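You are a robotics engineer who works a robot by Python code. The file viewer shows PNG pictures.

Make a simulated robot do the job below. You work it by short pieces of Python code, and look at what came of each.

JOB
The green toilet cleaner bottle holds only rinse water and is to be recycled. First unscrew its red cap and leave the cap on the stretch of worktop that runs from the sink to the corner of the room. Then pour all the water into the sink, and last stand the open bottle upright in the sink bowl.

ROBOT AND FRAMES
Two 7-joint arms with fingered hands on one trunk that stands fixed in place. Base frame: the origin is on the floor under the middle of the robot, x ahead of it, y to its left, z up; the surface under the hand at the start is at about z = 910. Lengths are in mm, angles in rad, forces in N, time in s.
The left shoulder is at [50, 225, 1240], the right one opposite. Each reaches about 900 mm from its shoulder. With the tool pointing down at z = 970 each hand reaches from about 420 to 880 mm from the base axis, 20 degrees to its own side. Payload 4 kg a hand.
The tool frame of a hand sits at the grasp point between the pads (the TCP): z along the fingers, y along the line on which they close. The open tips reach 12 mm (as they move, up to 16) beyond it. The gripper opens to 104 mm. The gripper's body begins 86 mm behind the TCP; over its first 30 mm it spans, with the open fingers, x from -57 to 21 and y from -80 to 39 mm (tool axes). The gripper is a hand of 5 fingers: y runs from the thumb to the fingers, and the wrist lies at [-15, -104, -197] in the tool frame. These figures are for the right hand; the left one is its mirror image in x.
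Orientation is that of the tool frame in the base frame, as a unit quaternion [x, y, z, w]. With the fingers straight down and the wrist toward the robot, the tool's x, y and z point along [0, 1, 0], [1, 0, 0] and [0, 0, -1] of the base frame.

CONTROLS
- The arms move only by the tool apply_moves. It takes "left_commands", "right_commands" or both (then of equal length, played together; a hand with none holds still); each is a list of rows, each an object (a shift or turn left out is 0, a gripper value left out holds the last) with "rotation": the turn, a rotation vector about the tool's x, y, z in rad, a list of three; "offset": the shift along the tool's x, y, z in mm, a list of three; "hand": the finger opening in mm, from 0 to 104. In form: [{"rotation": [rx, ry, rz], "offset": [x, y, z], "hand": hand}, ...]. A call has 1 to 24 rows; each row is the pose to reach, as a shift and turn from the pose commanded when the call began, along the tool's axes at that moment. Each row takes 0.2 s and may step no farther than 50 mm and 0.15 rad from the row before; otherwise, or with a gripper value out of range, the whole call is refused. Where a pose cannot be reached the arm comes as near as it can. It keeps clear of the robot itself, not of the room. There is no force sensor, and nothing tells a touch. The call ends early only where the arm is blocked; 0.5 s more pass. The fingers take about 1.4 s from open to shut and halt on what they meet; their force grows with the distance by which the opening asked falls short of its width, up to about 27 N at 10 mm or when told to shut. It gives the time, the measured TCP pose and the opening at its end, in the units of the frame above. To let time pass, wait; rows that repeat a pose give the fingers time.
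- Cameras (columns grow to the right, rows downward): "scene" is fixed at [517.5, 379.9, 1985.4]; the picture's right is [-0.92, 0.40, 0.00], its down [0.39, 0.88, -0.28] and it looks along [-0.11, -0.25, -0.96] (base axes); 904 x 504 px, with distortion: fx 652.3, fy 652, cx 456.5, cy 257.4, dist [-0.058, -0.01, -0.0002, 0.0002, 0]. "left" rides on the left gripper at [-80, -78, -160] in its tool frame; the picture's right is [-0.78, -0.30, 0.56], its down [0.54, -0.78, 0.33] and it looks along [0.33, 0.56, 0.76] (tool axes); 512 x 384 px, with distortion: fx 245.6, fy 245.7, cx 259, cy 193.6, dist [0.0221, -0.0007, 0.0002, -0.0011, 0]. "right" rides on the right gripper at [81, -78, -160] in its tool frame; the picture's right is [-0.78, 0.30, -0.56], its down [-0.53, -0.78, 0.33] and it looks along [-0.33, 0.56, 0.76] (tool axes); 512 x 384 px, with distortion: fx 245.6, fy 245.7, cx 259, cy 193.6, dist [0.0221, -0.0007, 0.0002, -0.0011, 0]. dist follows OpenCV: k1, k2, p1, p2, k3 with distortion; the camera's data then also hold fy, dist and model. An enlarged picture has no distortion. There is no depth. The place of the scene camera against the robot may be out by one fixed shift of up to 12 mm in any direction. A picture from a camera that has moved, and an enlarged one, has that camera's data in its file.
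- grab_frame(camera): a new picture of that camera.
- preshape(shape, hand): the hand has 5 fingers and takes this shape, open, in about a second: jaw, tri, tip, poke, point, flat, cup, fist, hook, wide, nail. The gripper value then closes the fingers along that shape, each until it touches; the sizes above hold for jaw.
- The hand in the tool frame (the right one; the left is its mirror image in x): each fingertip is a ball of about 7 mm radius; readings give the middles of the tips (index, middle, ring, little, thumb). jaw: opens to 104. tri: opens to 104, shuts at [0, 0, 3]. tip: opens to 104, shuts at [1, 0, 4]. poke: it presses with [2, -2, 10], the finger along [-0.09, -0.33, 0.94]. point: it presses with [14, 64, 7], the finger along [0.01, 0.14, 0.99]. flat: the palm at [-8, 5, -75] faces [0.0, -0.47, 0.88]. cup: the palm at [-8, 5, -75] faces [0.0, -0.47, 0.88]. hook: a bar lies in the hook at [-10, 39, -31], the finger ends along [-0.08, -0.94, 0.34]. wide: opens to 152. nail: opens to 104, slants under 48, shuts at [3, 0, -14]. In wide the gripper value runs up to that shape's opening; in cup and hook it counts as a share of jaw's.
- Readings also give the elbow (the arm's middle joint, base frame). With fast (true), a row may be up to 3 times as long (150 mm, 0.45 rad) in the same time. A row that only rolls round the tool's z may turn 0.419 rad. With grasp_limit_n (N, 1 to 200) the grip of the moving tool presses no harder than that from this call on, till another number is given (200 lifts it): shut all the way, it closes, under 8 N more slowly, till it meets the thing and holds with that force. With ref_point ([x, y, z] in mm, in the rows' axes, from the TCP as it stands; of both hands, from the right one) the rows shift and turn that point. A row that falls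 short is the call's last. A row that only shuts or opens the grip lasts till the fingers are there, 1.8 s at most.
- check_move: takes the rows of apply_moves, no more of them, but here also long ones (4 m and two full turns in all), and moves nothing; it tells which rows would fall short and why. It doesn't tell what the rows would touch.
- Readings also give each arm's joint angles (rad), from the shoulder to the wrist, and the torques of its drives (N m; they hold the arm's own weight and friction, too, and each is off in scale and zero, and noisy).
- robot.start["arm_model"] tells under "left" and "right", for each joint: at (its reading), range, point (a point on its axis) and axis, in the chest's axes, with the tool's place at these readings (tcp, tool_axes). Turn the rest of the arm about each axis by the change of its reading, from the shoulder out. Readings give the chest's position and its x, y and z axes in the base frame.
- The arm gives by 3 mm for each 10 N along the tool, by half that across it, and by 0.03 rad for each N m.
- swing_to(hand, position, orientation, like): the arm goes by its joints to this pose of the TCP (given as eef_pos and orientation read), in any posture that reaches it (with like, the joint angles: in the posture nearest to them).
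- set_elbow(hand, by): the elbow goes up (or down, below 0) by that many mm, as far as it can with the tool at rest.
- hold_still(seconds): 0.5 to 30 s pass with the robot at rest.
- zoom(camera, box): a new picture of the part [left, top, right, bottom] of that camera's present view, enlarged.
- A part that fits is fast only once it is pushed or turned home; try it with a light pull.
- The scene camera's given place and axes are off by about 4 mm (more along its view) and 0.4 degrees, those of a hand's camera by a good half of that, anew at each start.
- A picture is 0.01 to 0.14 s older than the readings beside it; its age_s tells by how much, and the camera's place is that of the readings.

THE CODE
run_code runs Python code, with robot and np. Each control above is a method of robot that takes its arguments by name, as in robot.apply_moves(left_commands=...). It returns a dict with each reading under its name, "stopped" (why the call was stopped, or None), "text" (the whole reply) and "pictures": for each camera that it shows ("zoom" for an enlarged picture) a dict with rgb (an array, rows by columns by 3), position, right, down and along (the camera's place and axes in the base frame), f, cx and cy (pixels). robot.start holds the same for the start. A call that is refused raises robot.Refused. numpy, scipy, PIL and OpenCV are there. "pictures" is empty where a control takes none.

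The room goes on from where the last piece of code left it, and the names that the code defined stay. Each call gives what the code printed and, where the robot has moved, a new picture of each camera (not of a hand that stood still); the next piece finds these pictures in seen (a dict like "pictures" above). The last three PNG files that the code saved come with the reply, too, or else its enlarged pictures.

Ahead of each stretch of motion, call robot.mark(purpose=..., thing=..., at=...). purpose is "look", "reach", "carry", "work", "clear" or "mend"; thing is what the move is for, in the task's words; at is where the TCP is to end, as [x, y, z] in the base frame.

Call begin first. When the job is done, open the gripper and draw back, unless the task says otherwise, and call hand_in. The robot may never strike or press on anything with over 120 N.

Request:
begin()

```text
The code runs in /workdir/runs/start0.
time_s: 0.0
left_eef_pos: [373.0, 486.3, 1396.4]
left_orientation: [0.515, 0.857, 0.0, 0.0]
left_grip_width: 103.9
left_shape: jaw
left_fingertips: [[-6.2, 58.0, 3.5], [11.0, 59.2, 4.3], [27.8, 59.8, 0.0], [42.8, 56.2, -19.7], [0.4, -58.7, 2.2]]
left_joint angles: [0.377, 2.135, 0.248, 1.717, 1.84, -1.571, 0.668]
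left_joint torques: [3.51, 13.38, 6.06, -4.64, -0.29, 0.61, 0.06]
left_elbow: [0.8, 516.4, 1425.3]
right_eef_pos: [462.1, -0.4, 1391.4]
right_orientation: [0.515, 0.857, 0.0, -0.001]
right_grip_width: 103.7
right_shape: jaw
right_fingertips: [[6.1, 58.3, 2.7], [-10.1, 59.1, 3.7], [-28.5, 58.5, 0.1], [-43.4, 56.9, -18.9], [-0.3, -59.2, 2.4]]
right_joint angles: [2.215, 0.419, -1.33, 1.588, 1.737, -1.567, 0.796]
right_joint torques: [13.98, 0.54, 6.53, -2.7, -0.58, 0.45, 0.14]
right_elbow: [311.9, -352.4, 1442.8]
chest position: [-1.5, 0.9, 1240.0]
chest axes: [[1.0, 0.0, 0.0], [0.0, 1.0, 0.0], [0.0, 0.0, 1.0]]
at 0 s; pictures: scene, right, left
```

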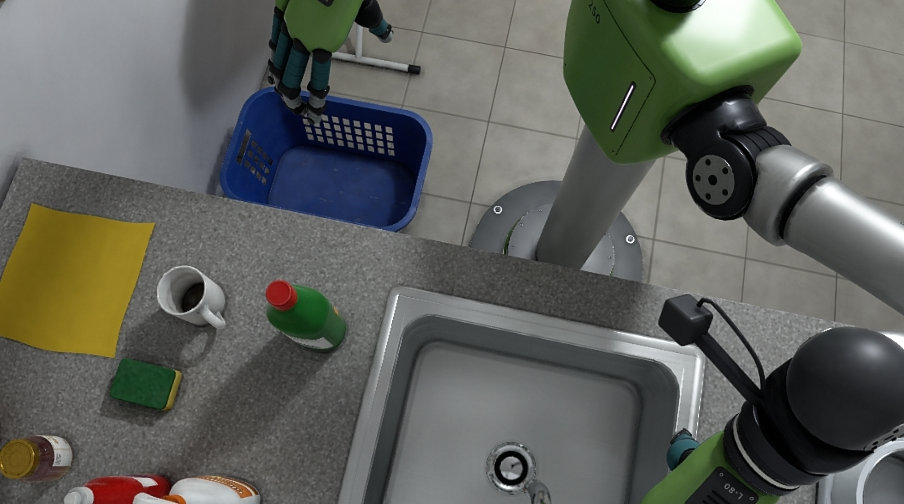

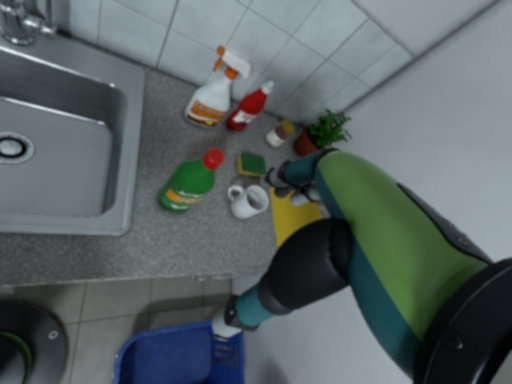

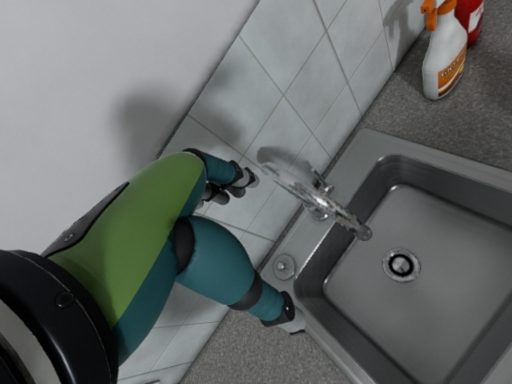

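```python
import json
s=robot.start
print(s.keys())
for k,v in s['pictures'].items():
    print(k,{a:(b if a!='rgb' else b.shape) for a,b in v.items()})
print(json.dumps(s['arm_model']))
print([m for m in dir(robot) if not m.startswith('_')])
z=robot.zoom(camera='scene',box=[220,240,400,380])
print({a:(b if a!='rgb' else b.shape) for a,b in z['pictures']['zoom'].items()})
z2=robot.zoom(camera='right',box=[140,120,280,230])
```

```text
dict_keys(['stopped', 'text', 'time_s', 'left_eef_pos', 'left_orientation', 'left_grip_width', 'left_shape', 'left_fingertips', 'left_joint angles', 'left_joint torques', 'left_elbow', 'right_eef_pos', 'right_orientation', 'right_grip_width', 'right_shape', 'right_fingertips', 'right_joint angles', 'right_joint torques', 'right_elbow', 'chest position', 'chest axes', 'pictures', 'arm_model'])
scene {'position': array([ 517.5,  379.9, 1985.4]), 'right': array([-0.9156,  0.4021,  0.    ]), 'down': array([ 0.3863,  0.8797, -0.2772]), 'along': array([-0.1114, -0.2538, -0.9608]), 'f': 652.3, 'cx': 456.5, 'cy': 257.4, 'fy': 652.0, 'dist': array([-0.058 , -0.01  , -0.0002,  0.0002,  0.    ]), 'model': 'radial', 'age_s': 0.049, 'rgb': (504, 904, 3)}
right {'position': array([ 355.3,   34.2, 1551.9]), 'right': array([ 0.6246, -0.5472,  0.5571]), 'down': array([-0.4357, -0.8363, -0.3328]), 'along': array([ 0.648 , -0.0349, -0.7608]), 'f': 245.6, 'cx': 259.0, 'cy': 193.6, 'fy': 245.7, 'dist': array([ 0.0221, -0.0007,  0.0002, -0.0011,  0.    ]), 'model': 'radial', 'age_s': 0.042, 'rgb': (384, 512, 3)}
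left {'position': array([ 344.2,  380.2, 1553.3]), 'right': array([ 0.1035, -0.824 , -0.557 ]), 'down': array([-0.9369,  0.1072, -0.3328]), 'along': array([ 0.3338,  0.5564, -0.7609]), 'f': 245.6, 'cx': 259.0, 'cy': 193.6, 'fy': 245.7, 'dist': array([ 0.0221, -0.0007,  0.0002, -0.0011,  0.    ]), 'model': 'radial', 'age_s': 0.033, 'rgb': (384, 512, 3)}
{"left": {"at": [0.37751, 2.13524, 0.24836, 1.71758, 1.84028, -1.5701, 0.66916], "range": [[-1.15192, 2.96706], [-0.40143, 2.56563], [-2.56563, 2.56563], [0.03491, 2.51327], [-2.86234, 2.86234], [-2.00713, 2.00713], [-3.00197, 3.00197]], "point": [[50.0, 155.0, 0.0], [50.0, 225.0, 0.0], [29.3, 313.7, 52.2], [-2.5, 518.1, 185.1], [85.2, 507.6, 246.3], [274.7, 450.7, 352.2], [303.9, 466.2, 308.2]], "axis": [[0.0, -1.0, 0.0], [0.9296, 0.0, 0.3686], [0.1972, -0.8449, -0.4973], [0.5304, 0.5185, -0.6707], [-0.8445, 0.2537, -0.4717], [-0.0695, -0.9251, -0.3732], [-0.5316, -0.2822, 0.7986]], "slides": [false, false, false, false, false, false, false], "tcp": [374.0, 486.4, 154.9], "tool_axes": [[-0.4691, 0.8831, -0.0002], [0.8831, 0.4691, 0.0001], [0.0002, -0.0001, -1.0]]}, "right": {"at": [2.21482, 0.41853, -1.33012, 1.5886, 1.7359, -1.56748, 0.79674], "range": [[-1.15192, 2.96706], [-0.40143, 2.56563], [-2.56563, 2.56563], [0.03491, 2.51327], [-2.86234, 2.86234], [-2.00713, 2.00713], [-3.00197, 3.00197]], "point": [[50.0, -155.0, 0.0], [50.0, -225.0, 0.0], [126.7, -267.7, 57.6], [309.2, -349.5, 200.6], [340.7, -262.9, 255.8], [376.5, -62.2, 349.6], [405.7, -46.6, 305.6]], "axis": [[0.0, -1.0, 0.0], [0.6005, 0.0, -0.7996], [0.7306, -0.4064, 0.5486], [-0.6606, -0.2177, 0.7184], [0.1596, 0.8944, 0.4178], [0.8321, -0.3496, 0.4305], [0.5316, 0.2819, -0.7987]], "slides": [false, false, false, false, false, false, false], "tcp": [461.7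, 0.0, 152.3], "tool_axes": [[-0.4689, 0.8833, -0.0003], [0.8833, 0.4689, -0.0001], [0.0001, -0.0003, -1.0]]}}
['Refused', 'start']
{'position': array([ 517.5,  379.9, 1985.4]), 'right': array([-0.9156,  0.4021,  0.    ]), 'down': array([ 0.3863,  0.8797, -0.2772]), 'along': array([-0.1114, -0.2538, -0.9608]), 'f': 2333.9, 'cx': 980.6, 'cy': 62.7, 'age_s': 0.049, 'rgb': (506, 904, 3)}
at 0 s; pictures: 002_zoom.png, 003_zoom.png
```

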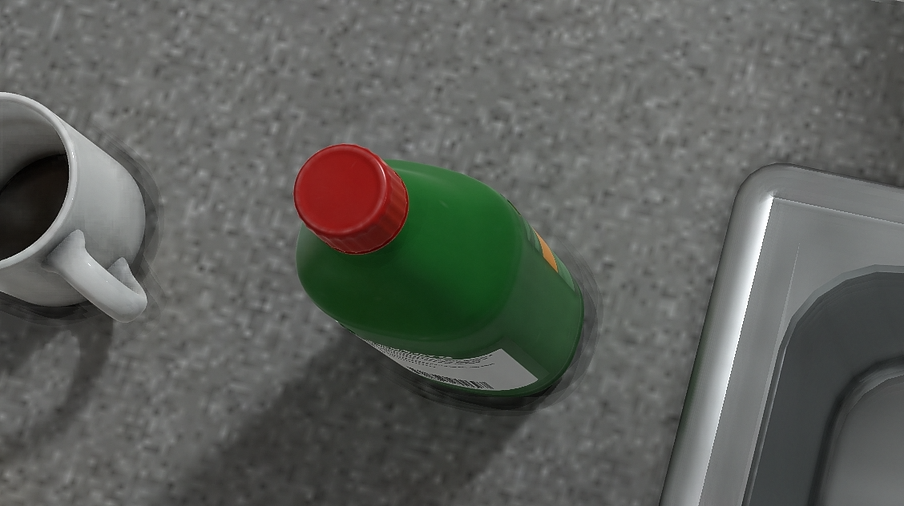

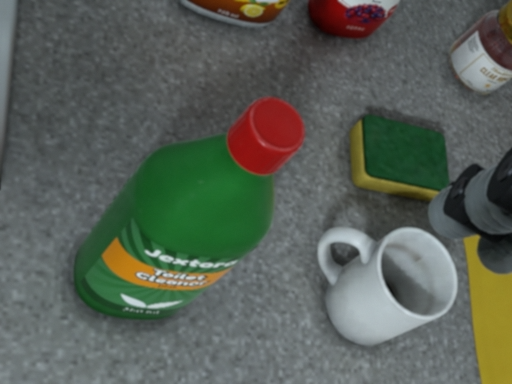

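```python
import cv2
from scipy.spatial.transform import Rotation as R
from PIL import Image
np.set_printoptions(precision=3,suppress=True,linewidth=160)
def ray(c,u,v):
    if 'dist' in c and c['dist'] is not None:
        K=np.array([[c['f'],0,c['cx']],[0,c.get('fy',c['f']),c['cy']],[0,0,1.]])
        p=cv2.undistortPoints(np.array([[[u,v]]],float),K,np.array(c['dist'],float))[0,0]
    else:
        p=[(u-c['cx'])/c['f'],(v-c['cy'])/c['f']]
    d=np.array(c['right'])*p[0]+np.array(c['down'])*p[1]+np.array(c['along'])
    return np.array(c['position'],float),d/np.linalg.norm(d)
def onz(c,u,v,z):
    o,d=ray(c,u,v); return o+d*(z-o[2])/d[2]
def proj(c,P):
    P=np.atleast_2d(P)-np.array(c['position'])
    x=P@c['right']/(P@c['along']); y=P@c['down']/(P@c['along'])
    if 'dist' in c and c['dist'] is not None:
        k1,k2,p1,p2,k3=c['dist']; r2=x*x+y*y; k=1+k1*r2+k2*r2*r2+k3*r2**3
        x,y=x*k+2*p1*x*y+p2*(r2+2*x*x), y*k+p1*(r2+2*y*y)+2*p2*x*y
    return np.stack([x*c['f']+c['cx'],y*c.get('fy',c['f'])+c['cy']],1)
def tri(*obs):
    A=np.zeros((3,3));b=np.zeros(3);rs=[]
    for c,u,v in obs:
        o,d=ray(c,u,v);M=np.eye(3)-np.outer(d,d);A+=M;b+=M@o;rs.append((o,M))
    p=np.linalg.solve(A,b)
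    return p,[round(float(np.linalg.norm(M@(p-o))),1) for o,M in rs]
S0=s['pictures']['scene'];R0=s['pictures']['right'];L0=s['pictures']['left']
ZS=z['pictures']['zoom'];ZR=z2['pictures']['zoom']
print('cap top',tri((ZS,340,189),(ZR,276,123)))
print('drain',tri((S0,511,467),(R0,11,148),(L0,401,265)))
for n,(u,v) in dict(edgeL=(22,158),edgeM=(440,243),edgeR=(830,322),sinkc=(393,286),sinkc2=(706,343),sinkb=(340,500),mug=(200,305),sponge=(146,385)).items():
    print(n,onz(S0,u,v,910))
a=robot.zoom(camera='scene',box=[330,250,740,504])
b=robot.zoom(camera='left',box=[230,120,430,300])
c=robot.zoom(camera='right',box=[0,0,320,280])
ZS2=a['pictures']['zoom'];ZL2=b['pictures']['zoom'];ZR2=c['pictures']['zoom']
```

```text
cap top (array([ 647.359,  120.62 , 1171.331]), [6.1, 6.1])
drain (array([433.372, 459.812, 734.838]), [9.1, 6.1, 3.5])
edgeL [1054.14  -404.277  910.   ]
edgeM [408.493  60.661 910.   ]
edgeR [-143.661  456.684  910.   ]
sinkc [511.704  98.767 910.   ]
sinkc2 [ 71.381 399.509 910.   ]
sinkb [718.64  384.413 910.   ]
mug [825.211  -2.167 910.   ]
sponge [950.32   90.573 910.   ]
at 0 s; pictures: 004_zoom.png, 005_zoom.png, 006_zoom.png
```

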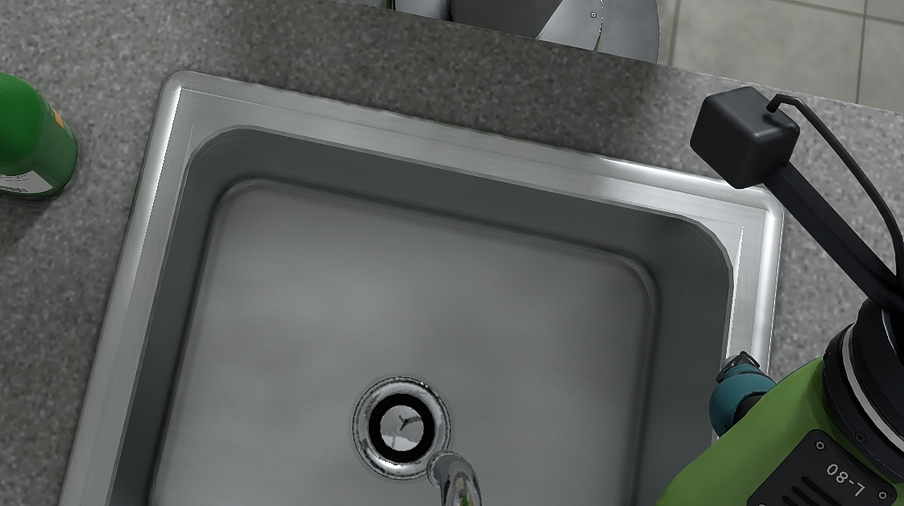

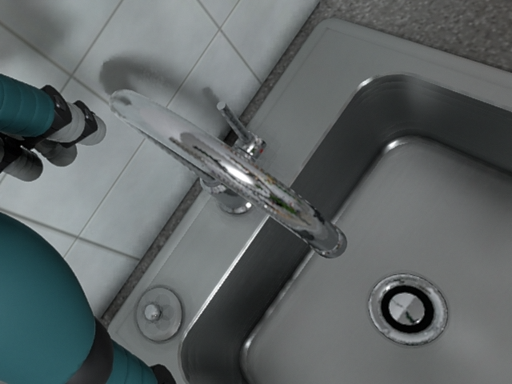

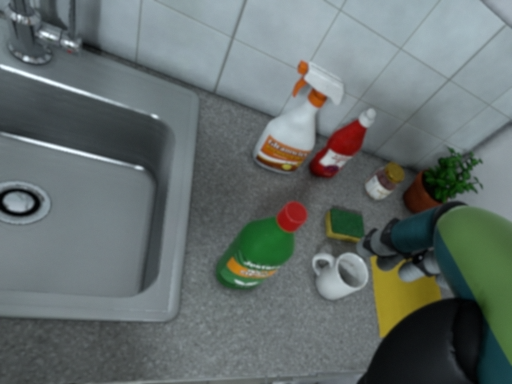

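```python
def pose(r,h):
    return np.array(r[h+'_eef_pos'],float),R.from_quat(r[h+'_orientation'])
def tips(r,h):
    p,q=pose(r,h); return p+q.apply(np.array(r[h+'_fingertips']))
def mark_img(c,P,name,col=(255,0,255),rad=None,scale=1):
    im=np.ascontiguousarray(c['rgb']).copy()
    if scale!=1: im=cv2.resize(im,None,fx=scale,fy=scale,interpolation=cv2.INTER_CUBIC)
    P=np.atleast_2d(P)
    for X,(u,v) in zip(P,proj(c,P)):
        u=(u+.5)*scale-.5;v=(v+.5)*scale-.5
        if abs(u)>1e4 or abs(v)>1e4: continue
        cv2.circle(im,(int(round(u)),int(round(v))),1,col,-1)
        if rad: cv2.circle(im,(int(round(u)),int(round(v))),int(round(scale*rad*c['f']/((X-c['position'])@c['along']))),col,1)
    Image.fromarray(im).save(name)
a=robot.zoom(camera='scene',box=[250,10,410,130]);ZA=a['pictures']['zoom']
mark_img(ZA,tips(s,'right'),'a.png',rad=7)
a=robot.zoom(camera='right',box=[195,150,345,345]);ZB=a['pictures']['zoom']
mark_img(ZB,tips(s,'right'),'b.png',rad=7,scale=2)
a=robot.zoom(camera='scene',box=[450,160,670,300]);ZC=a['pictures']['zoom']
th=np.linspace(0,2*np.pi,60)
mark_img(ZC,np.vstack([[0,0,0],np.c_[250*np.cos(th),250*np.sin(th),0*th+20]]),'c.png')
```

```text
at 0 s; pictures: a.png, b.png, c.png
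```

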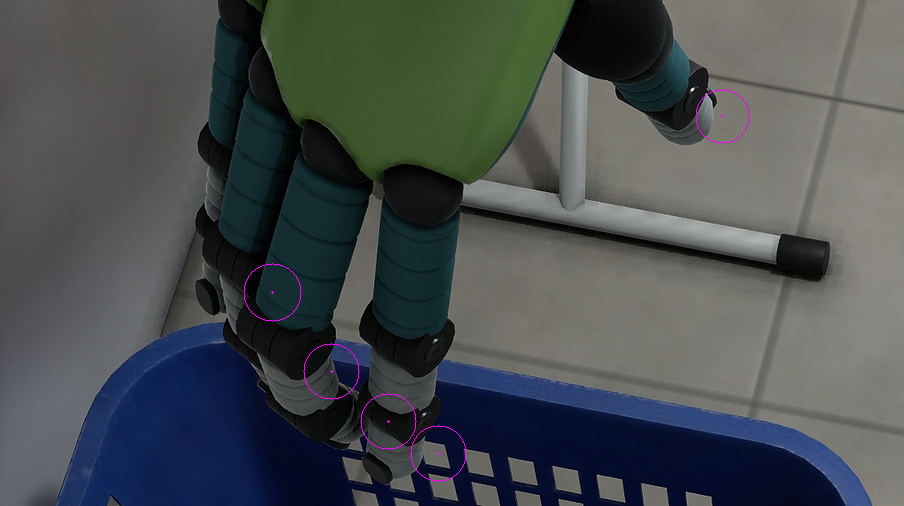

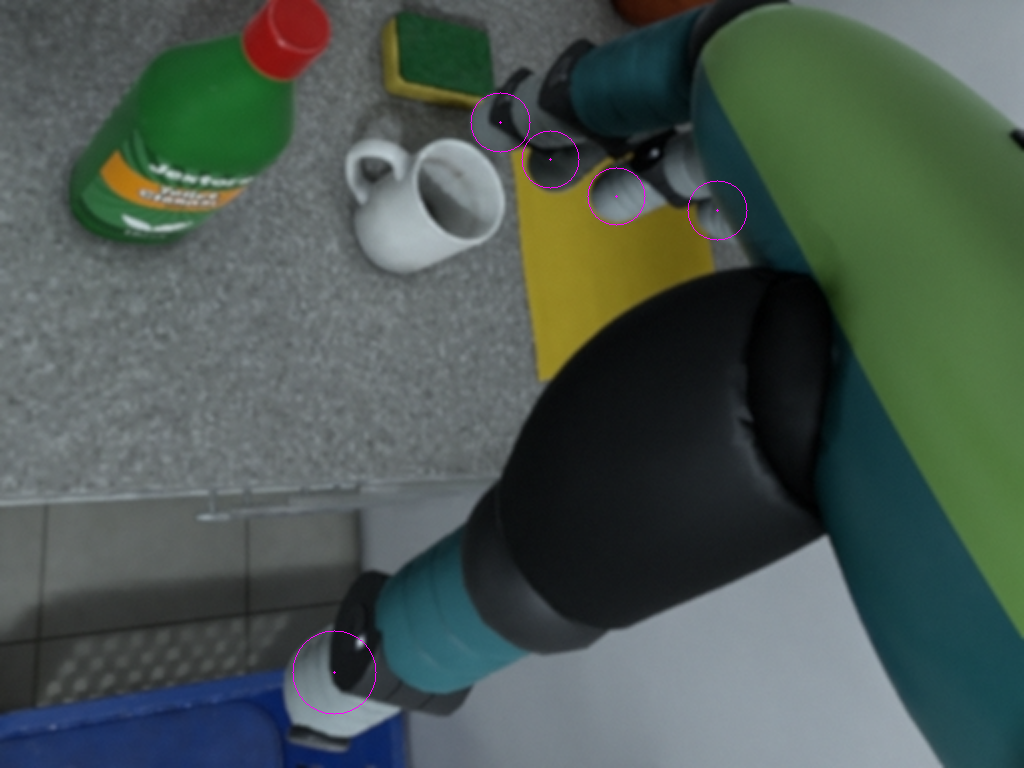

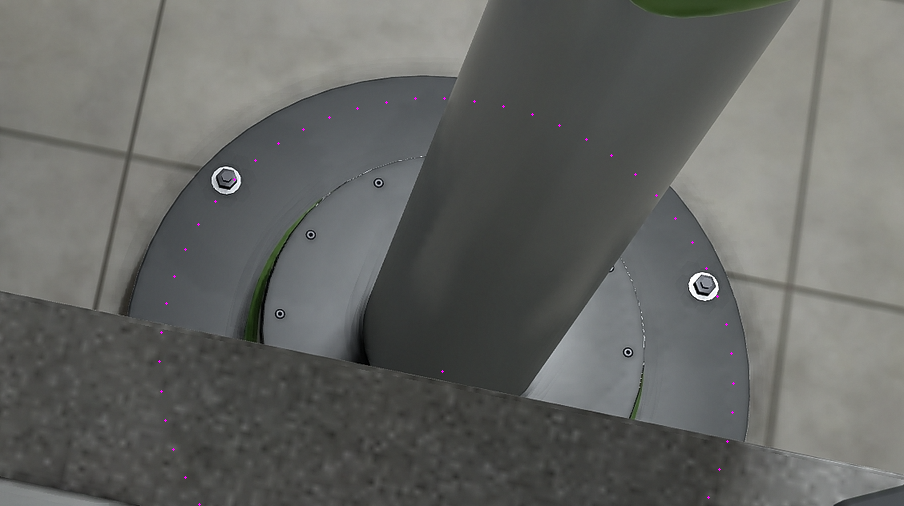

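```python
a=robot.zoom(camera='scene',box=[235,270,385,360]);ZS3=a['pictures']['zoom']
a=robot.zoom(camera='right',box=[150,142,236,216]);ZR3=a['pictures']['zoom']
a=robot.zoom(camera='right',box=[0,0,200,250]);ZR4=a['pictures']['zoom']
Image.fromarray(ZS3['rgb']).save('a.png')
Image.fromarray(cv2.resize(ZR3['rgb'],None,fx=2,fy=2,interpolation=cv2.INTER_CUBIC)).save('b.png')
Image.fromarray(cv2.resize(ZR4['rgb'],None,fx=2,fy=2,interpolation=cv2.INTER_CUBIC)).save('c.png')
print(ZS3['rgb'].shape,ZR3['rgb'].shape,ZR4['rgb'].shape)
```

```text
(506, 904, 3) (384, 512, 3) (384, 512, 3)
at 0 s; pictures: a.png, b.png, c.png
```

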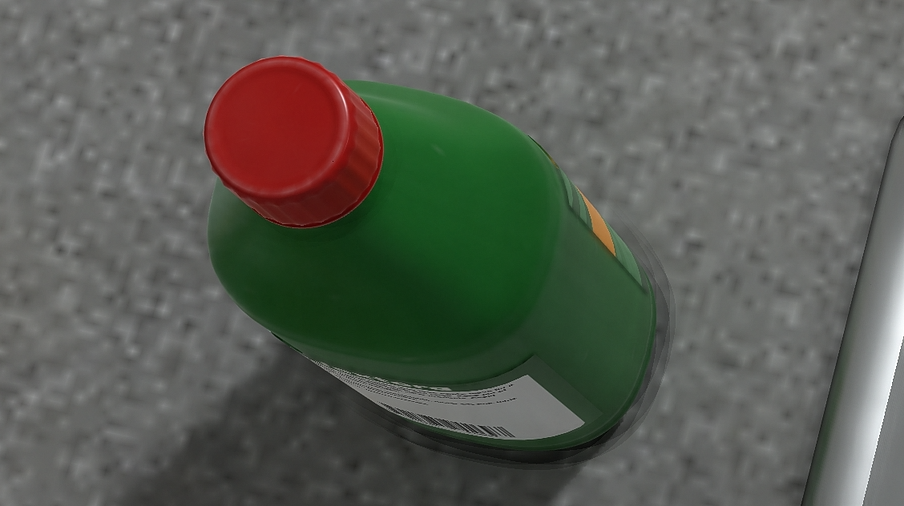

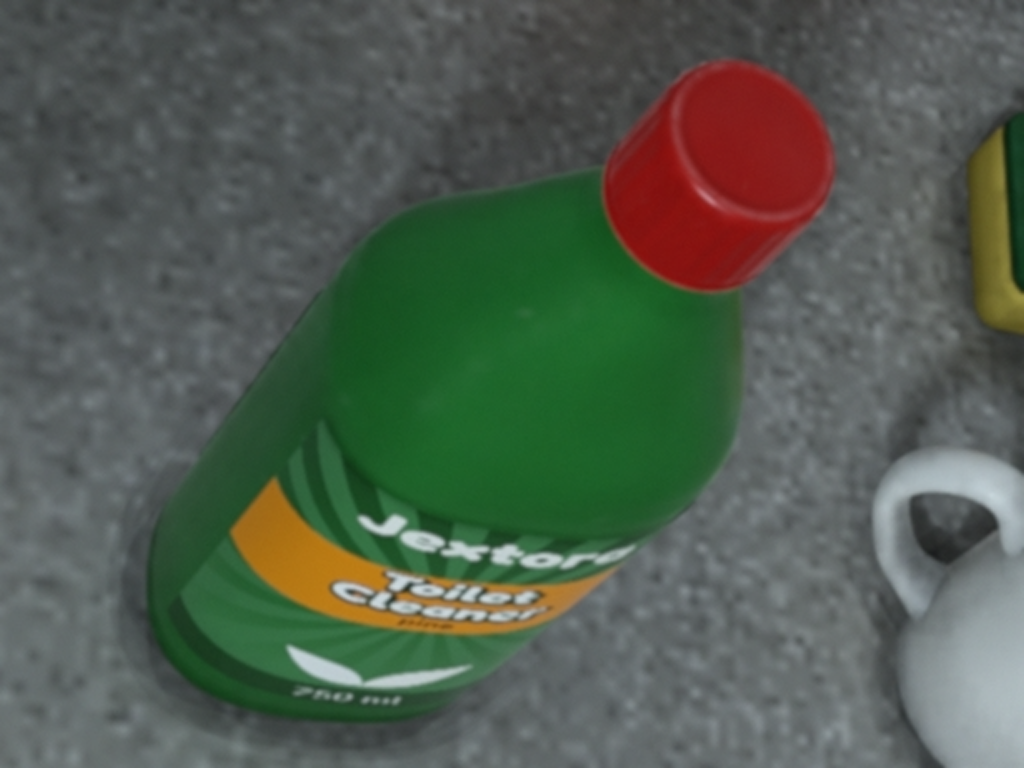

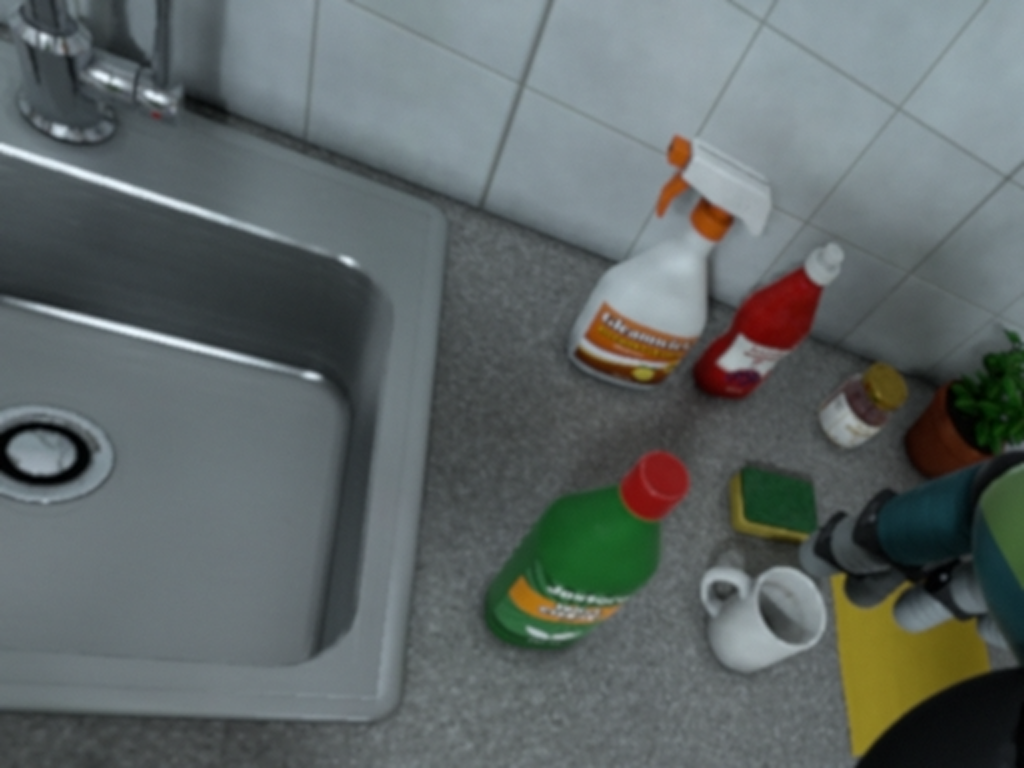

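```python
from scipy.optimize import least_squares
def adj(c,x):
    d=dict(c); Rr=R.from_rotvec(np.radians(x[3:6]))
    d['position']=np.array(c['position'])+x[:3]
    for k in('right','down','along'): d[k]=Rr.apply(np.array(c[k],float))
    return d
a=robot.zoom(camera='scene',box=[0,190,260,490]);ZS4=a['pictures']['zoom']
a=robot.zoom(camera='right',box=[215,110,315,250]);ZR5=a['pictures']['zoom']
a=robot.zoom(camera='left',box=[300,0,512,200]);ZL3=a['pictures']['zoom']
Image.fromarray(ZS4['rgb']).save('a.png')
Image.fromarray(cv2.resize(ZR5['rgb'],None,fx=2,fy=2,interpolation=cv2.INTER_CUBIC)).save('b.png')
Image.fromarray(cv2.resize(ZL3['rgb'],None,fx=2,fy=2,interpolation=cv2.INTER_CUBIC)).save('c.png')
```

```text
at 0 s; pictures: a.png, b.png, c.png
```

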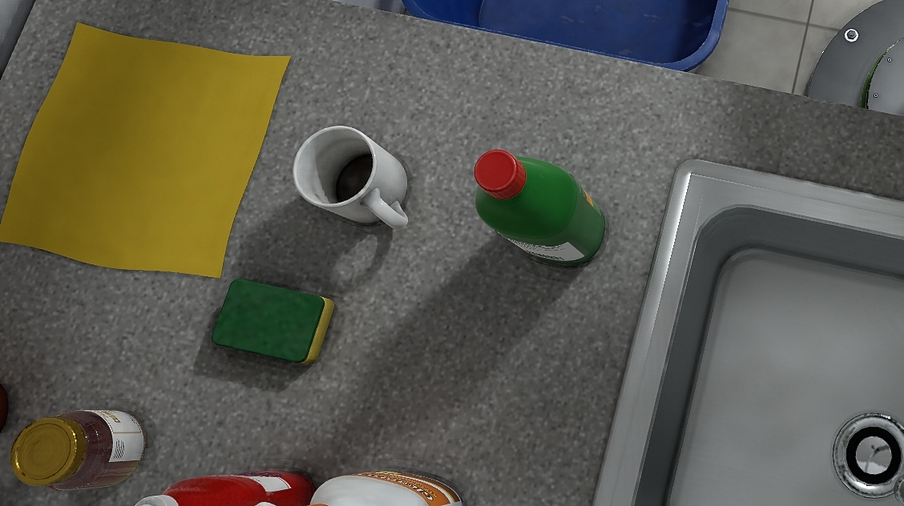

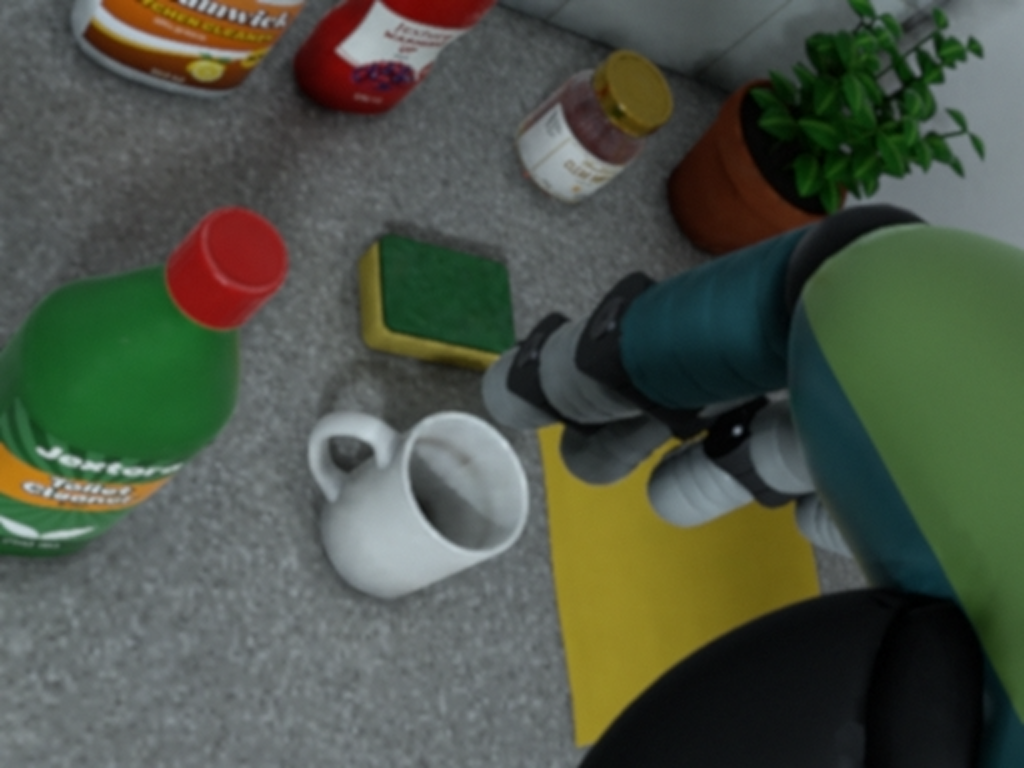

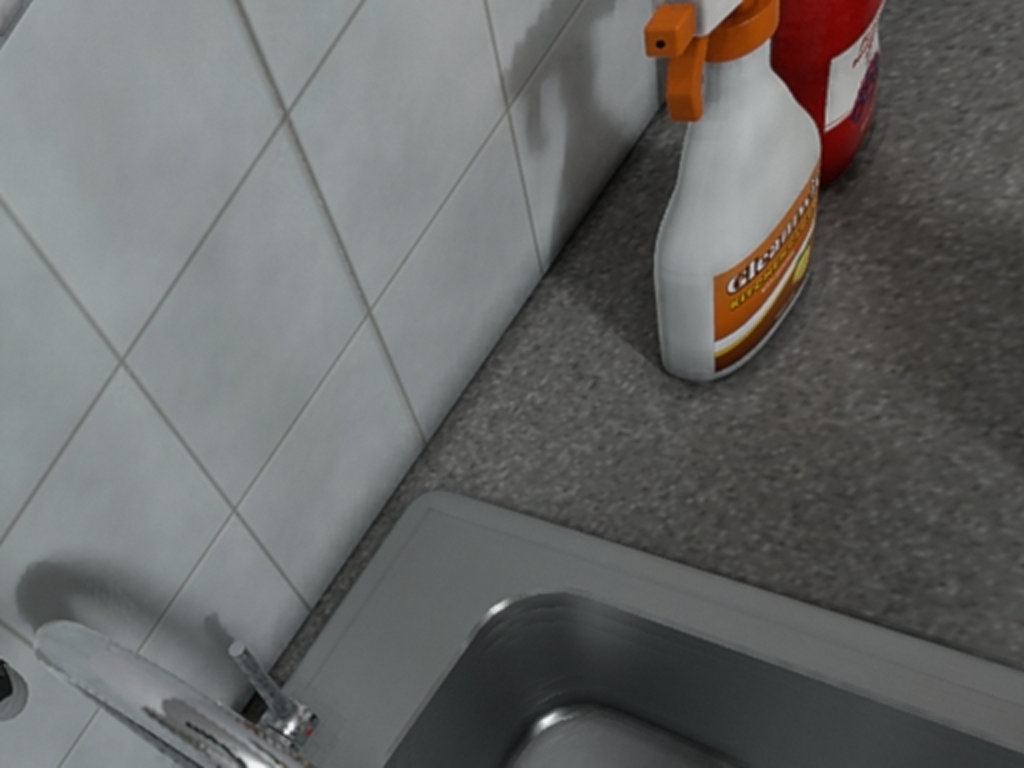

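```python
h2=lambda u,v:((u+.5)/2-.5,(v+.5)/2-.5)
obs={
'cap':[('s',ZS3,277,128),('r',ZR3,*h2(752,141))],
'drain':[('s',ZS2,402,428),('l',ZL2,408,309),('r',ZR4,*h2(38,455))],
'mug':[('s',ZS4,334,167),('r',ZR5,*h2(465,484))],
'jar':[('s',ZS4,44,451),('r',ZR5,*h2(639,89))],
'cl1':[('s',ZS4,291,57),('r',ZR5,*h2(577,747))],
'cl2':[('s',ZS4,220,277),('r',ZR5,*h2(538,429))],
'sp1':[('s',ZS4,302,361),('r',ZR5,*h2(382,238))],
'tile1':[('l',ZL3,*h2(428,443)),('r',ZR4,*h2(480,207))],
'tile2':[('l',ZL3,*h2(370,313)),('r',ZR4,*h2(522,84))],
'tile3':[('l',ZL3,*h2(508,108)),('r',ZR4,*h2(691,152))],
'sinkfar':[('l',ZL3,*h2(435,490)),('r',ZR4,*h2(442,211))],
'sinknear':[('s',ZS2,171,73),('r',ZR4,*h2(392,715))],
}
names=list(obs)
P0=np.array([tri(*[o[1:] for o in obs[n]])[0] for n in names])
tr=tips(s,'right')
def res(x):
    cs={'s':x[0:6],'r':x[6:12],'l':x[12:18]};P=x[18:].reshape(-1,3);r=[]
    for n,p in zip(names,P):
        for k,c,u,v in obs[n]:
            o,d=ray(adj(c,cs[k]),u,v);e=(p-o)-d*((p-o)@d);r+=list(e/(2.5 if n.startswith('sink') else 1.0))
        if n in('cl1','cl2'): r.append((p[2]-912)/2.5)
        if n=='tile1': r.append((p[2]-910)/3)
    for p,(u,v) in((tr[0],(403,455)),(tr[4],(688,119))):
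        o,d=ray(adj(ZA,cs['s']),u,v);r+=list(((p-o)-d*((p-o)@d))/2.5)
    o,d=ray(adj(ZC,cs['s']),439,377);p=np.array([0,0,20.]);r+=list(((p-o)-d*((p-o)@d))/5)
    r+=list(x[0:3]/7)+list(x[3:6]/.3)+list(x[6:9]/1.5)+list(x[9:12]/.2)+list(x[12:15]/1.5)+list(x[15:18]/.2)
    return np.array(r)
f=least_squares(res,np.r_[np.zeros(18),P0.ravel()])
XS,XR,XL=f.x[:6],f.x[6:12],f.x[12:18]
print(XS,XR,XL,f.cost)
for n,p in zip(names,f.x[18:].reshape(-1,3)): print(n,p)
cS=lambda c:adj(c,XS)
e1=onz(cS(S0),22,158,910);e2=onz(cS(S0),830,322,910)
U=(e1-e2)/np.linalg.norm(e1-e2);V=np.cross([0,0,1],U);print(U,V,np.degrees(np.arctan2(U[1],U[0])))
W=np.array([U,V,[0,0,1]])
uv=lambda p:np.array(p)@W.T
xy=lambda p:np.array(p,float)@W
print('edge',uv(e1),uv(e2))
for n,p in zip(names,f.x[18:].reshape(-1,3)): print(n,uv(p))
for n,(u,v) in dict(inner_near1=(300,137),inner_near2=(650,206),inner_r1=(178,200),inner_r2=(110,500),inner_l1=(732,290),inner_l2=(728,350)).items():
    print(n,uv(onz(cS(ZS2),u,v,912)))
for n,(u,v) in dict(floor_near=(400,207),floor_r=(183,350),floor_l=(645,400)).items():
    print(n,uv(onz(cS(ZS2),u,v,738)))
print('inner far',uv(onz(adj(ZL2,XL),300,175,912)),uv(onz(adj(ZL2,XL),230,270,912)))
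print('tap base',uv(onz(adj(ZL2,XL),236,200,912)),uv(onz(adj(ZR4,XR),*h2(68,113),912)))
p,e=tri((cS(ZS2),446,468),(adj(ZL2,XL),332,243));print('spout',p,uv(p),e)
```

```text
[ -6.239   0.599 -12.657  -0.394   0.272  -0.462] [ 3.541  0.555 -3.481  0.061 -0.24  -0.227] [-0.593 -0.933  4.244 -0.339 -0.521  0.363] 167.1277706293226
cap [ 635.018  119.228 1186.01 ]
drain [432.246 450.402 761.266]
mug [ 795.486    1.598 1021.458]
jar [1092.327  142.928 1028.56 ]
cl1 [ 834.127 -169.881  921.978]
cl2 [974.552   4.786 897.636]
sp1 [896.896 143.927 959.752]
tile1 [834.254 507.703 915.271]
tile2 [ 834.877  509.992 1061.818]
tile3 [ 963.183  422.772 1068.148]
sinkfar [784.289 500.802 926.755]
sinknear [498.908 103.142 932.087]
[ 0.807 -0.59   0.   ] [ 0.59   0.807 -0.   ] -36.17373632172567
edge [1073.668  279.479  910.   ] [-387.897  279.479  910.   ]
cap [ 442.234  471.055 1186.01 ]
drain [ 83.079 618.706 761.266]
mug [ 641.198  470.814 1021.458]
jar [ 797.399  760.107 1028.56 ]
cl1 [773.603 355.199 921.978]
cl2 [783.864 579.079 897.636]
sp1 [639.052 645.562 959.752]
tile1 [373.771 902.24  915.271]
tile2 [ 372.923  904.456 1061.818]
tile3 [ 527.976  909.78  1068.148]
sinkfar [337.511 867.178 926.755]
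sinknear [341.856 377.733 932.087]
inner_near1 [224.986 404.699 912.   ]
inner_near2 [-72.13  401.024 912.   ]
inner_r1 [313.421 477.969 912.   ]
inner_r2 [310.665 716.857 912.   ]
inner_l1 [-146.635  455.27   912.   ]
inner_l2 [-148.792  503.32   912.   ]
floor_near [122.055 418.322 738.   ]
floor_r [296.522 592.44  738.   ]
floor_l [-133.673  546.904  738.   ]
inner far [140.788 778.74  912.   ] [ -7.919 778.448 912.   ]
tap base [ 69.488 828.811 912.   ] [ 75.597 837.587 912.   ]
spout [ 440.523  464.262 1124.453] [  81.58   634.779 1124.453] [3.1, 3.1]
at 0 s; pictures: none, as the robot has not moved
```

```python
def report(x):
    cs={'s':x[0:6],'r':x[6:12],'l':x[12:18]};P=x[18:].reshape(-1,3)
    for n,p in zip(names,P):
        print(n,p,[(k,(proj(adj(c,cs[k]),p)[0]-[u,v]).round(1)) for k,c,u,v in obs[n]])
report(f.x)
print(res(f.x)[-27:])
for n in names: print(n,tri(*[o[1:] for o in obs[n]]))
for c in (ZR3,ZR4,ZR5,ZL2,ZL3,ZS2,ZS4,ZA): print({a:b for a,b in c.items() if a!='rgb'})
print(onz(ZS4,291,57,912),onz(ZR5,*h2(577,747),912),onz(ZS4,220,277,912),onz(ZR5,*h2(538,429),912))
```

```text
cap [ 635.018  119.228 1186.01 ] [('s', array([1.4, 0.8])), ('r', array([1.1, 0.3]))]
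drain [432.246 450.402 761.266] [('s', array([1.4, 1.2])), ('l', array([1.3, 1.2])), ('r', array([ 1.6, -0.4]))]
mug [ 795.486    1.598 1021.458] [('s', array([1.4, 1. ])), ('r', array([1.5, 0.4]))]
jar [1092.327  142.928 1028.56 ] [('s', array([2.2, 1.2])), ('r', array([1.5, 0.5]))]
cl1 [ 834.127 -169.881  921.978] [('s', array([-1.1,  3.3])), ('r', array([-0.3,  3.2]))]
cl2 [974.552   4.786 897.636] [('s', array([-3.5, -7.6])), ('r', array([-3.5, -4.9]))]
sp1 [896.896 143.927 959.752] [('s', array([1.4, 0.7])), ('r', array([1.2, 0.3]))]
tile1 [834.254 507.703 915.271] [('l', array([-0.6,  1.2])), ('r', array([0.9, 0.3]))]
tile2 [ 834.877  509.992 1061.818] [('l', array([0. , 0.4])), ('r', array([ 0.2, -0.2]))]
tile3 [ 963.183  422.772 1068.148] [('l', array([-0.5, -3.7])), ('r', array([-1.8,  1.4]))]
sinkfar [784.289 500.802 926.755] [('l', array([-0. ,  0.3])), ('r', array([ 0.2, -0.1]))]
sinknear [498.908 103.142 932.087] [('s', array([-0.2,  0. ])), ('r', array([-0.1,  0. ]))]
[ 1.451  0.109 -0.076  0.922 -0.415  0.126  1.169 -0.166 -0.277 -0.891  0.086 -1.808 -1.313  0.907 -1.541  2.361  0.37  -2.321  0.303 -1.2   -1.134 -0.395
 -0.622  2.83  -1.696 -2.603  1.813]
cap (array([ 647.863,  120.407, 1170.289]), [5.6, 5.6])
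drain (array([431.906, 460.437, 735.4  ]), [10.4, 2.8, 8.6])
mug (array([819.665,  -2.791, 990.933]), [5.6, 5.6])
jar (array([1126.452,  147.553, 1003.12 ]), [6.0, 6.0])
cl1 (array([ 858.419, -180.493,  892.141]), [3.8, 3.8])
cl2 (array([1020.651,   -2.331,  839.966]), [3.7, 3.7])
sp1 (array([922.988, 147.648, 929.757]), [6.3, 6.3])
tile1 (array([821.382, 505.779, 920.909]), [0.0, 0.0])
tile2 (array([ 823.94 ,  508.397, 1064.152]), [1.1, 1.1])
tile3 (array([ 950.766,  421.92 , 1069.332]), [7.0, 7.0])
sinkfar (array([775.505, 501.261, 927.383]), [0.6, 0.6])
sinknear (array([506.174, 102.686, 901.041]), [6.9, 6.9])
{'position': array([ 355.3,   34.2, 1551.9]), 'right': array([ 0.625, -0.547,  0.557]), 'down': array([-0.436, -0.836, -0.333]), 'along': array([ 0.648, -0.035, -0.761]), 'f': 1276.6, 'cx': 597.0, 'cy': 267.7, 'age_s': 0.042}
{'position': array([ 355.3,   34.2, 1551.9]), 'right': array([ 0.625, -0.547,  0.557]), 'down': array([-0.436, -0.836, -0.333]), 'along': array([ 0.648, -0.035, -0.761]), 'f': 381.9, 'cx': 398.6, 'cy': 296.5, 'age_s': 0.042}
{'position': array([ 355.3,   34.2, 1551.9]), 'right': array([ 0.625, -0.547,  0.557]), 'down': array([-0.436, -0.836, -0.333]), 'along': array([ 0.648, -0.035, -0.761]), 'f': 675.3, 'cx': 239.3, 'cy': 229.0, 'age_s': 0.042}
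{'position': array([ 344.2,  380.2, 1553.3]), 'right': array([ 0.103, -0.824, -0.557]), 'down': array([-0.937,  0.107, -0.333]), 'along': array([ 0.334,  0.556, -0.761]), 'f': 526.2, 'cx': 105.3, 'cy': 157.1, 'age_s': 0.033}
{'position': array([ 344.2,  380.2, 1553.3]), 'right': array([ 0.103, -0.824, -0.557]), 'down': array([-0.937,  0.107, -0.333]), 'along': array([ 0.334,  0.556, -0.761]), 'f': 477.7, 'cx': 13.2, 'cy': 371.4, 'age_s': 0.033}
{'position': array([ 517.5,  379.9, 1985.4]), 'right': array([-0.916,  0.402,  0.   ]), 'down': array([ 0.386,  0.88 , -0.277]), 'along': array([-0.111, -0.254, -0.961]), 'f': 1272.6, 'cx': 294.3, 'cy': 14.5, 'age_s': 0.049}
{'position': array([ 517.5,  379.9, 1985.4]), 'right': array([-0.916,  0.402,  0.   ]), 'down': array([ 0.386,  0.88 , -0.277]), 'along': array([-0.111, -0.254, -0.961]), 'f': 1054.4, 'cx': 784.5, 'cy': 112.7, 'age_s': 0.049}
{'position': array([ 517.5,  379.9, 1985.4]), 'right': array([-0.916,  0.402,  0.   ]), 'down': array([ 0.386,  0.88 , -0.277]), 'along': array([-0.111, -0.254, -0.961]), 'f': 2675.5, 'cx': 977.6, 'cy': 1030.5, 'age_s': 0.049}
[ 854.135 -174.261  912.   ] [ 840.541 -170.506  912.   ] [986.831  24.952 912.   ] [956.169  -1.336 912.   ]
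at 0 s; pictures: none, as the robot has not moved
```

```python
for n in('cl2','tile3'): obs.pop(n,None)
names=list(obs)
P0=np.array([tri(*[o[1:] for o in obs[n]])[0] for n in names])
f=least_squares(res,np.r_[np.zeros(18),P0.ravel()])
XS,XR,XL=f.x[:6],f.x[6:12],f.x[12:18]
print(XS,XR,XL,f.cost);report(f.x);print(res(f.x)[-27:])
e1=onz(cS(S0),22,158,910);e2=onz(cS(S0),830,322,910)
U=(e1-e2)/np.linalg.norm(e1-e2);V=np.cross([0,0,1],U);print(U,V,np.degrees(np.arctan2(U[1],U[0])))
W=np.array([U,V,[0,0,1]])
print('edge',uv(e1),uv(e2))
for n,p in zip(names,f.x[18:].reshape(-1,3)): print(n,uv(p))
for n,(u,v) in dict(inner_near1=(300,137),inner_near2=(650,206),inner_r1=(178,200),inner_r2=(110,500),inner_l1=(732,290),inner_l2=(728,350)).items():
    print(n,uv(onz(cS(ZS2),u,v,912)))
for n,(u,v) in dict(floor_near=(400,207),floor_r=(183,350),floor_l=(645,400)).items():
    print(n,uv(onz(cS(ZS2),u,v,738)))
print('inner far',uv(onz(adj(ZL2,XL),300,175,912)),uv(onz(adj(ZL2,XL),230,270,912)))
print('tap base',uv(onz(adj(ZL2,XL),236,200,912)),uv(onz(adj(ZR4,XR),*h2(68,113),912)))
p,e=tri((cS(ZS2),446,468),(adj(ZL2,XL),332,243));print('spout',p,uv(p),e)
```

```text
[-7.986  5.183 -0.64  -0.219  0.194  0.141] [ 1.393 -0.152 -1.647 -0.215 -0.18  -0.082] [-0.111 -0.116  1.438  0.014 -0.061  0.012] 7.497534113339799
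cap [ 640.756  120.255 1175.67 ] [('s', array([0.4, 0.4])), ('r', array([0.4, 0.1]))]
drain [429.504 458.861 736.552] [('s', array([0.4, 0.1])), ('l', array([0.2, 0.8])), ('r', array([ 0.9, -0.2]))]
mug [ 809.035   -0.962 1002.157] [('s', array([0.3, 0.3])), ('r', array([0.4, 0.1]))]
jar [1115.504  147.083 1008.87 ] [('s', array([-0.,  0.])), ('r', array([0., 0.]))]
cl1 [ 844.309 -173.51   911.483] [('s', array([-0.4, -0.5])), ('r', array([-0.4, -0.3]))]
sp1 [913.031 146.852 937.866] [('s', array([-0.1, -0. ])), ('r', array([-0.,  0.]))]
tile1 [831.376 508.507 910.627] [('l', array([-0.2,  0. ])), ('r', array([-0. ,  0.1]))]
tile2 [ 832.774  510.803 1057.15 ] [('l', array([-0.2, -0.6])), ('r', array([-0.4,  0.3]))]
sinkfar [784.323 503.656 917.753] [('l', array([-0.2, -0.5])), ('r', array([-0.4,  0.2]))]
sinknear [501.164 102.233 910.502] [('s', array([-0.1,  0. ])), ('r', array([-0.,  0.]))]
[ 0.371  0.15  -0.089  0.254  0.199 -0.181  0.784 -0.766 -0.056 -1.141  0.74  -0.091 -0.729  0.645  0.469  0.928 -0.101 -1.098 -1.077 -0.898 -0.41  -0.074
 -0.078  0.959  0.069 -0.305  0.059]
[ 0.814 -0.582  0.   ] [ 0.582  0.814 -0.   ] -35.55805011800382
edge [1083.848  280.273  910.   ] [-392.443  280.273  910.   ]
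cap [ 451.34   470.447 1175.67 ]
drain [ 82.573 623.064 736.552]
mug [ 658.731  469.693 1002.157]
jar [ 821.959  768.352 1008.87 ]
cl1 [787.769 349.834 911.483]
sp1 [657.376 650.421 937.866]
tile1 [380.636 897.152 910.627]
tile2 [ 380.438  899.833 1057.15 ]
sinkfar [345.178 865.843 917.753]
sinknear [348.259 374.609 910.502]
inner_near1 [227.013 406.688 912.   ]
inner_near2 [-73.325 403.    912.   ]
inner_r1 [316.429 480.699 912.   ]
inner_r2 [313.787 722.259 912.   ]
inner_l1 [-148.701  457.819  912.   ]
inner_l2 [-150.922  506.386  912.   ]
floor_near [122.955 421.318 738.   ]
floor_r [299.116 597.005 738.   ]
floor_l [-135.273  551.119  738.   ]
inner far [143.702 776.32  912.   ] [ -4.3   779.151 912.   ]
tap base [ 73.669 827.66  912.   ] [ 83.353 830.373 912.   ]
spout [ 438.269  470.356 1117.164] [  83.019  637.513 1117.164] [0.7, 0.7]
at 0 s; pictures: none, as the robot has not moved
```

```python
from scipy.spatial import ConvexHull
cA=cS(ZS3);cB=adj(ZR3,XR)
silA=np.array([(345,80),(400,86),(450,97),(495,115),(525,135),(560,166),(600,212),(630,250),(648,280),(655,310),(654,345),(644,380),(625,415),(600,440),(560,452),(510,453),(460,444),(420,432),(380,411),(340,385),(300,355),(270,332),(235,302),(215,272),(208,240),(210,205),(217,182)],float)
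silB=np.array([h2(*p) for p in [(603,170),(540,179),(480,190),(425,202),(385,222),(350,255),(320,295),(270,358),(220,425),(180,482),(158,520),(148,570),(152,620),(172,662),(210,693),(270,712),(340,721),(410,718),(450,703),(500,665),(560,615),(630,557),(690,508),(722,468),(739,420),(745,360),(742,295)]])
capA=np.array([(205,130),(212,98),(235,70),(265,57),(295,57),(322,66),(350,88),(375,112),(383,145),(376,180),(355,208),(325,225),(295,228),(270,221),(240,200),(220,180),(208,155)],float)
capB=np.array([h2(*p) for p in [(730,60),(770,68),(805,92),(828,128),(834,165),(824,202),(790,240),(750,280),(720,292),(680,287),(640,262),(612,222),(603,185),(610,155),(645,113),(682,75),(705,63)]])
def ring(cx,cy,z,a,b,n,psi,N=72):
    t=np.linspace(0,2*np.pi,N,endpoint=False)
    r=(np.abs(np.cos(t)/a)**n+np.abs(np.sin(t)/b)**n)**(-1/n)
    return np.c_[cx+r*np.cos(t+psi),cy+r*np.sin(t+psi),np.full(N,z)]
def body(x):
    cx,cy,a,b,n,psi,h1,h2_,k,rc,zc0,zc1=x
    P=[ring(cx,cy,911,a-4,b-4,n,psi),ring(cx,cy,917,a,b,n,psi)]
    for t in np.linspace(0,1,10):
        w=1-t**k
        P.append(ring(cx,cy,h1+(h2_-h1)*t,17+(a-17)*w,17+(b-17)*w,2+(n-2)*w,psi))
    return np.vstack(P)
def capm(x):
    cx,cy,a,b,n,psi,h1,h2_,k,rc,zc0,zc1=x
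    return np.vstack([ring(cx,cy,zc0,rc,rc,2,0),ring(cx,cy,zc1-2,rc,rc,2,0),ring(cx,cy,zc1,rc-2,rc-2,2,0)])
def hd(c,P,pts):
    H=ConvexHull(proj(c,P));return (pts@H.equations[:,:2].T+H.equations[:,2]).max(1)*((P.mean(0)-c['position'])@c['along'])/c['f']
def rb(x):
    B=body(x);C=capm(x)
    return np.r_[hd(cA,B,silA),hd(cB,B,silB),hd(cA,C,capA),hd(cB,C,capB),(x[7]-x[10])/5,(x[8]-1.7)/.5,(x[4]-2.5)/1]
g=least_squares(rb,[641,120,48,36,2.5,-.6,1070,1145,1.6,18,1148,1176])
print(g.x,np.degrees(g.x[5]),np.sqrt(np.mean(g.fun**2)))
mark_img(cA,np.vstack([body(g.x),capm(g.x)]),'a.png');mark_img(cB,np.vstack([body(g.x),capm(g.x)]),'b.png',scale=2)
```

```text
[ 640.962  119.976   44.264   35.655    2.59    -0.622 1069.17  1132.902    1.239   17.36  1146.8   1176.339] -35.61425757717681 0.5272671446107436
at 0 s; pictures: a.png, b.png
```

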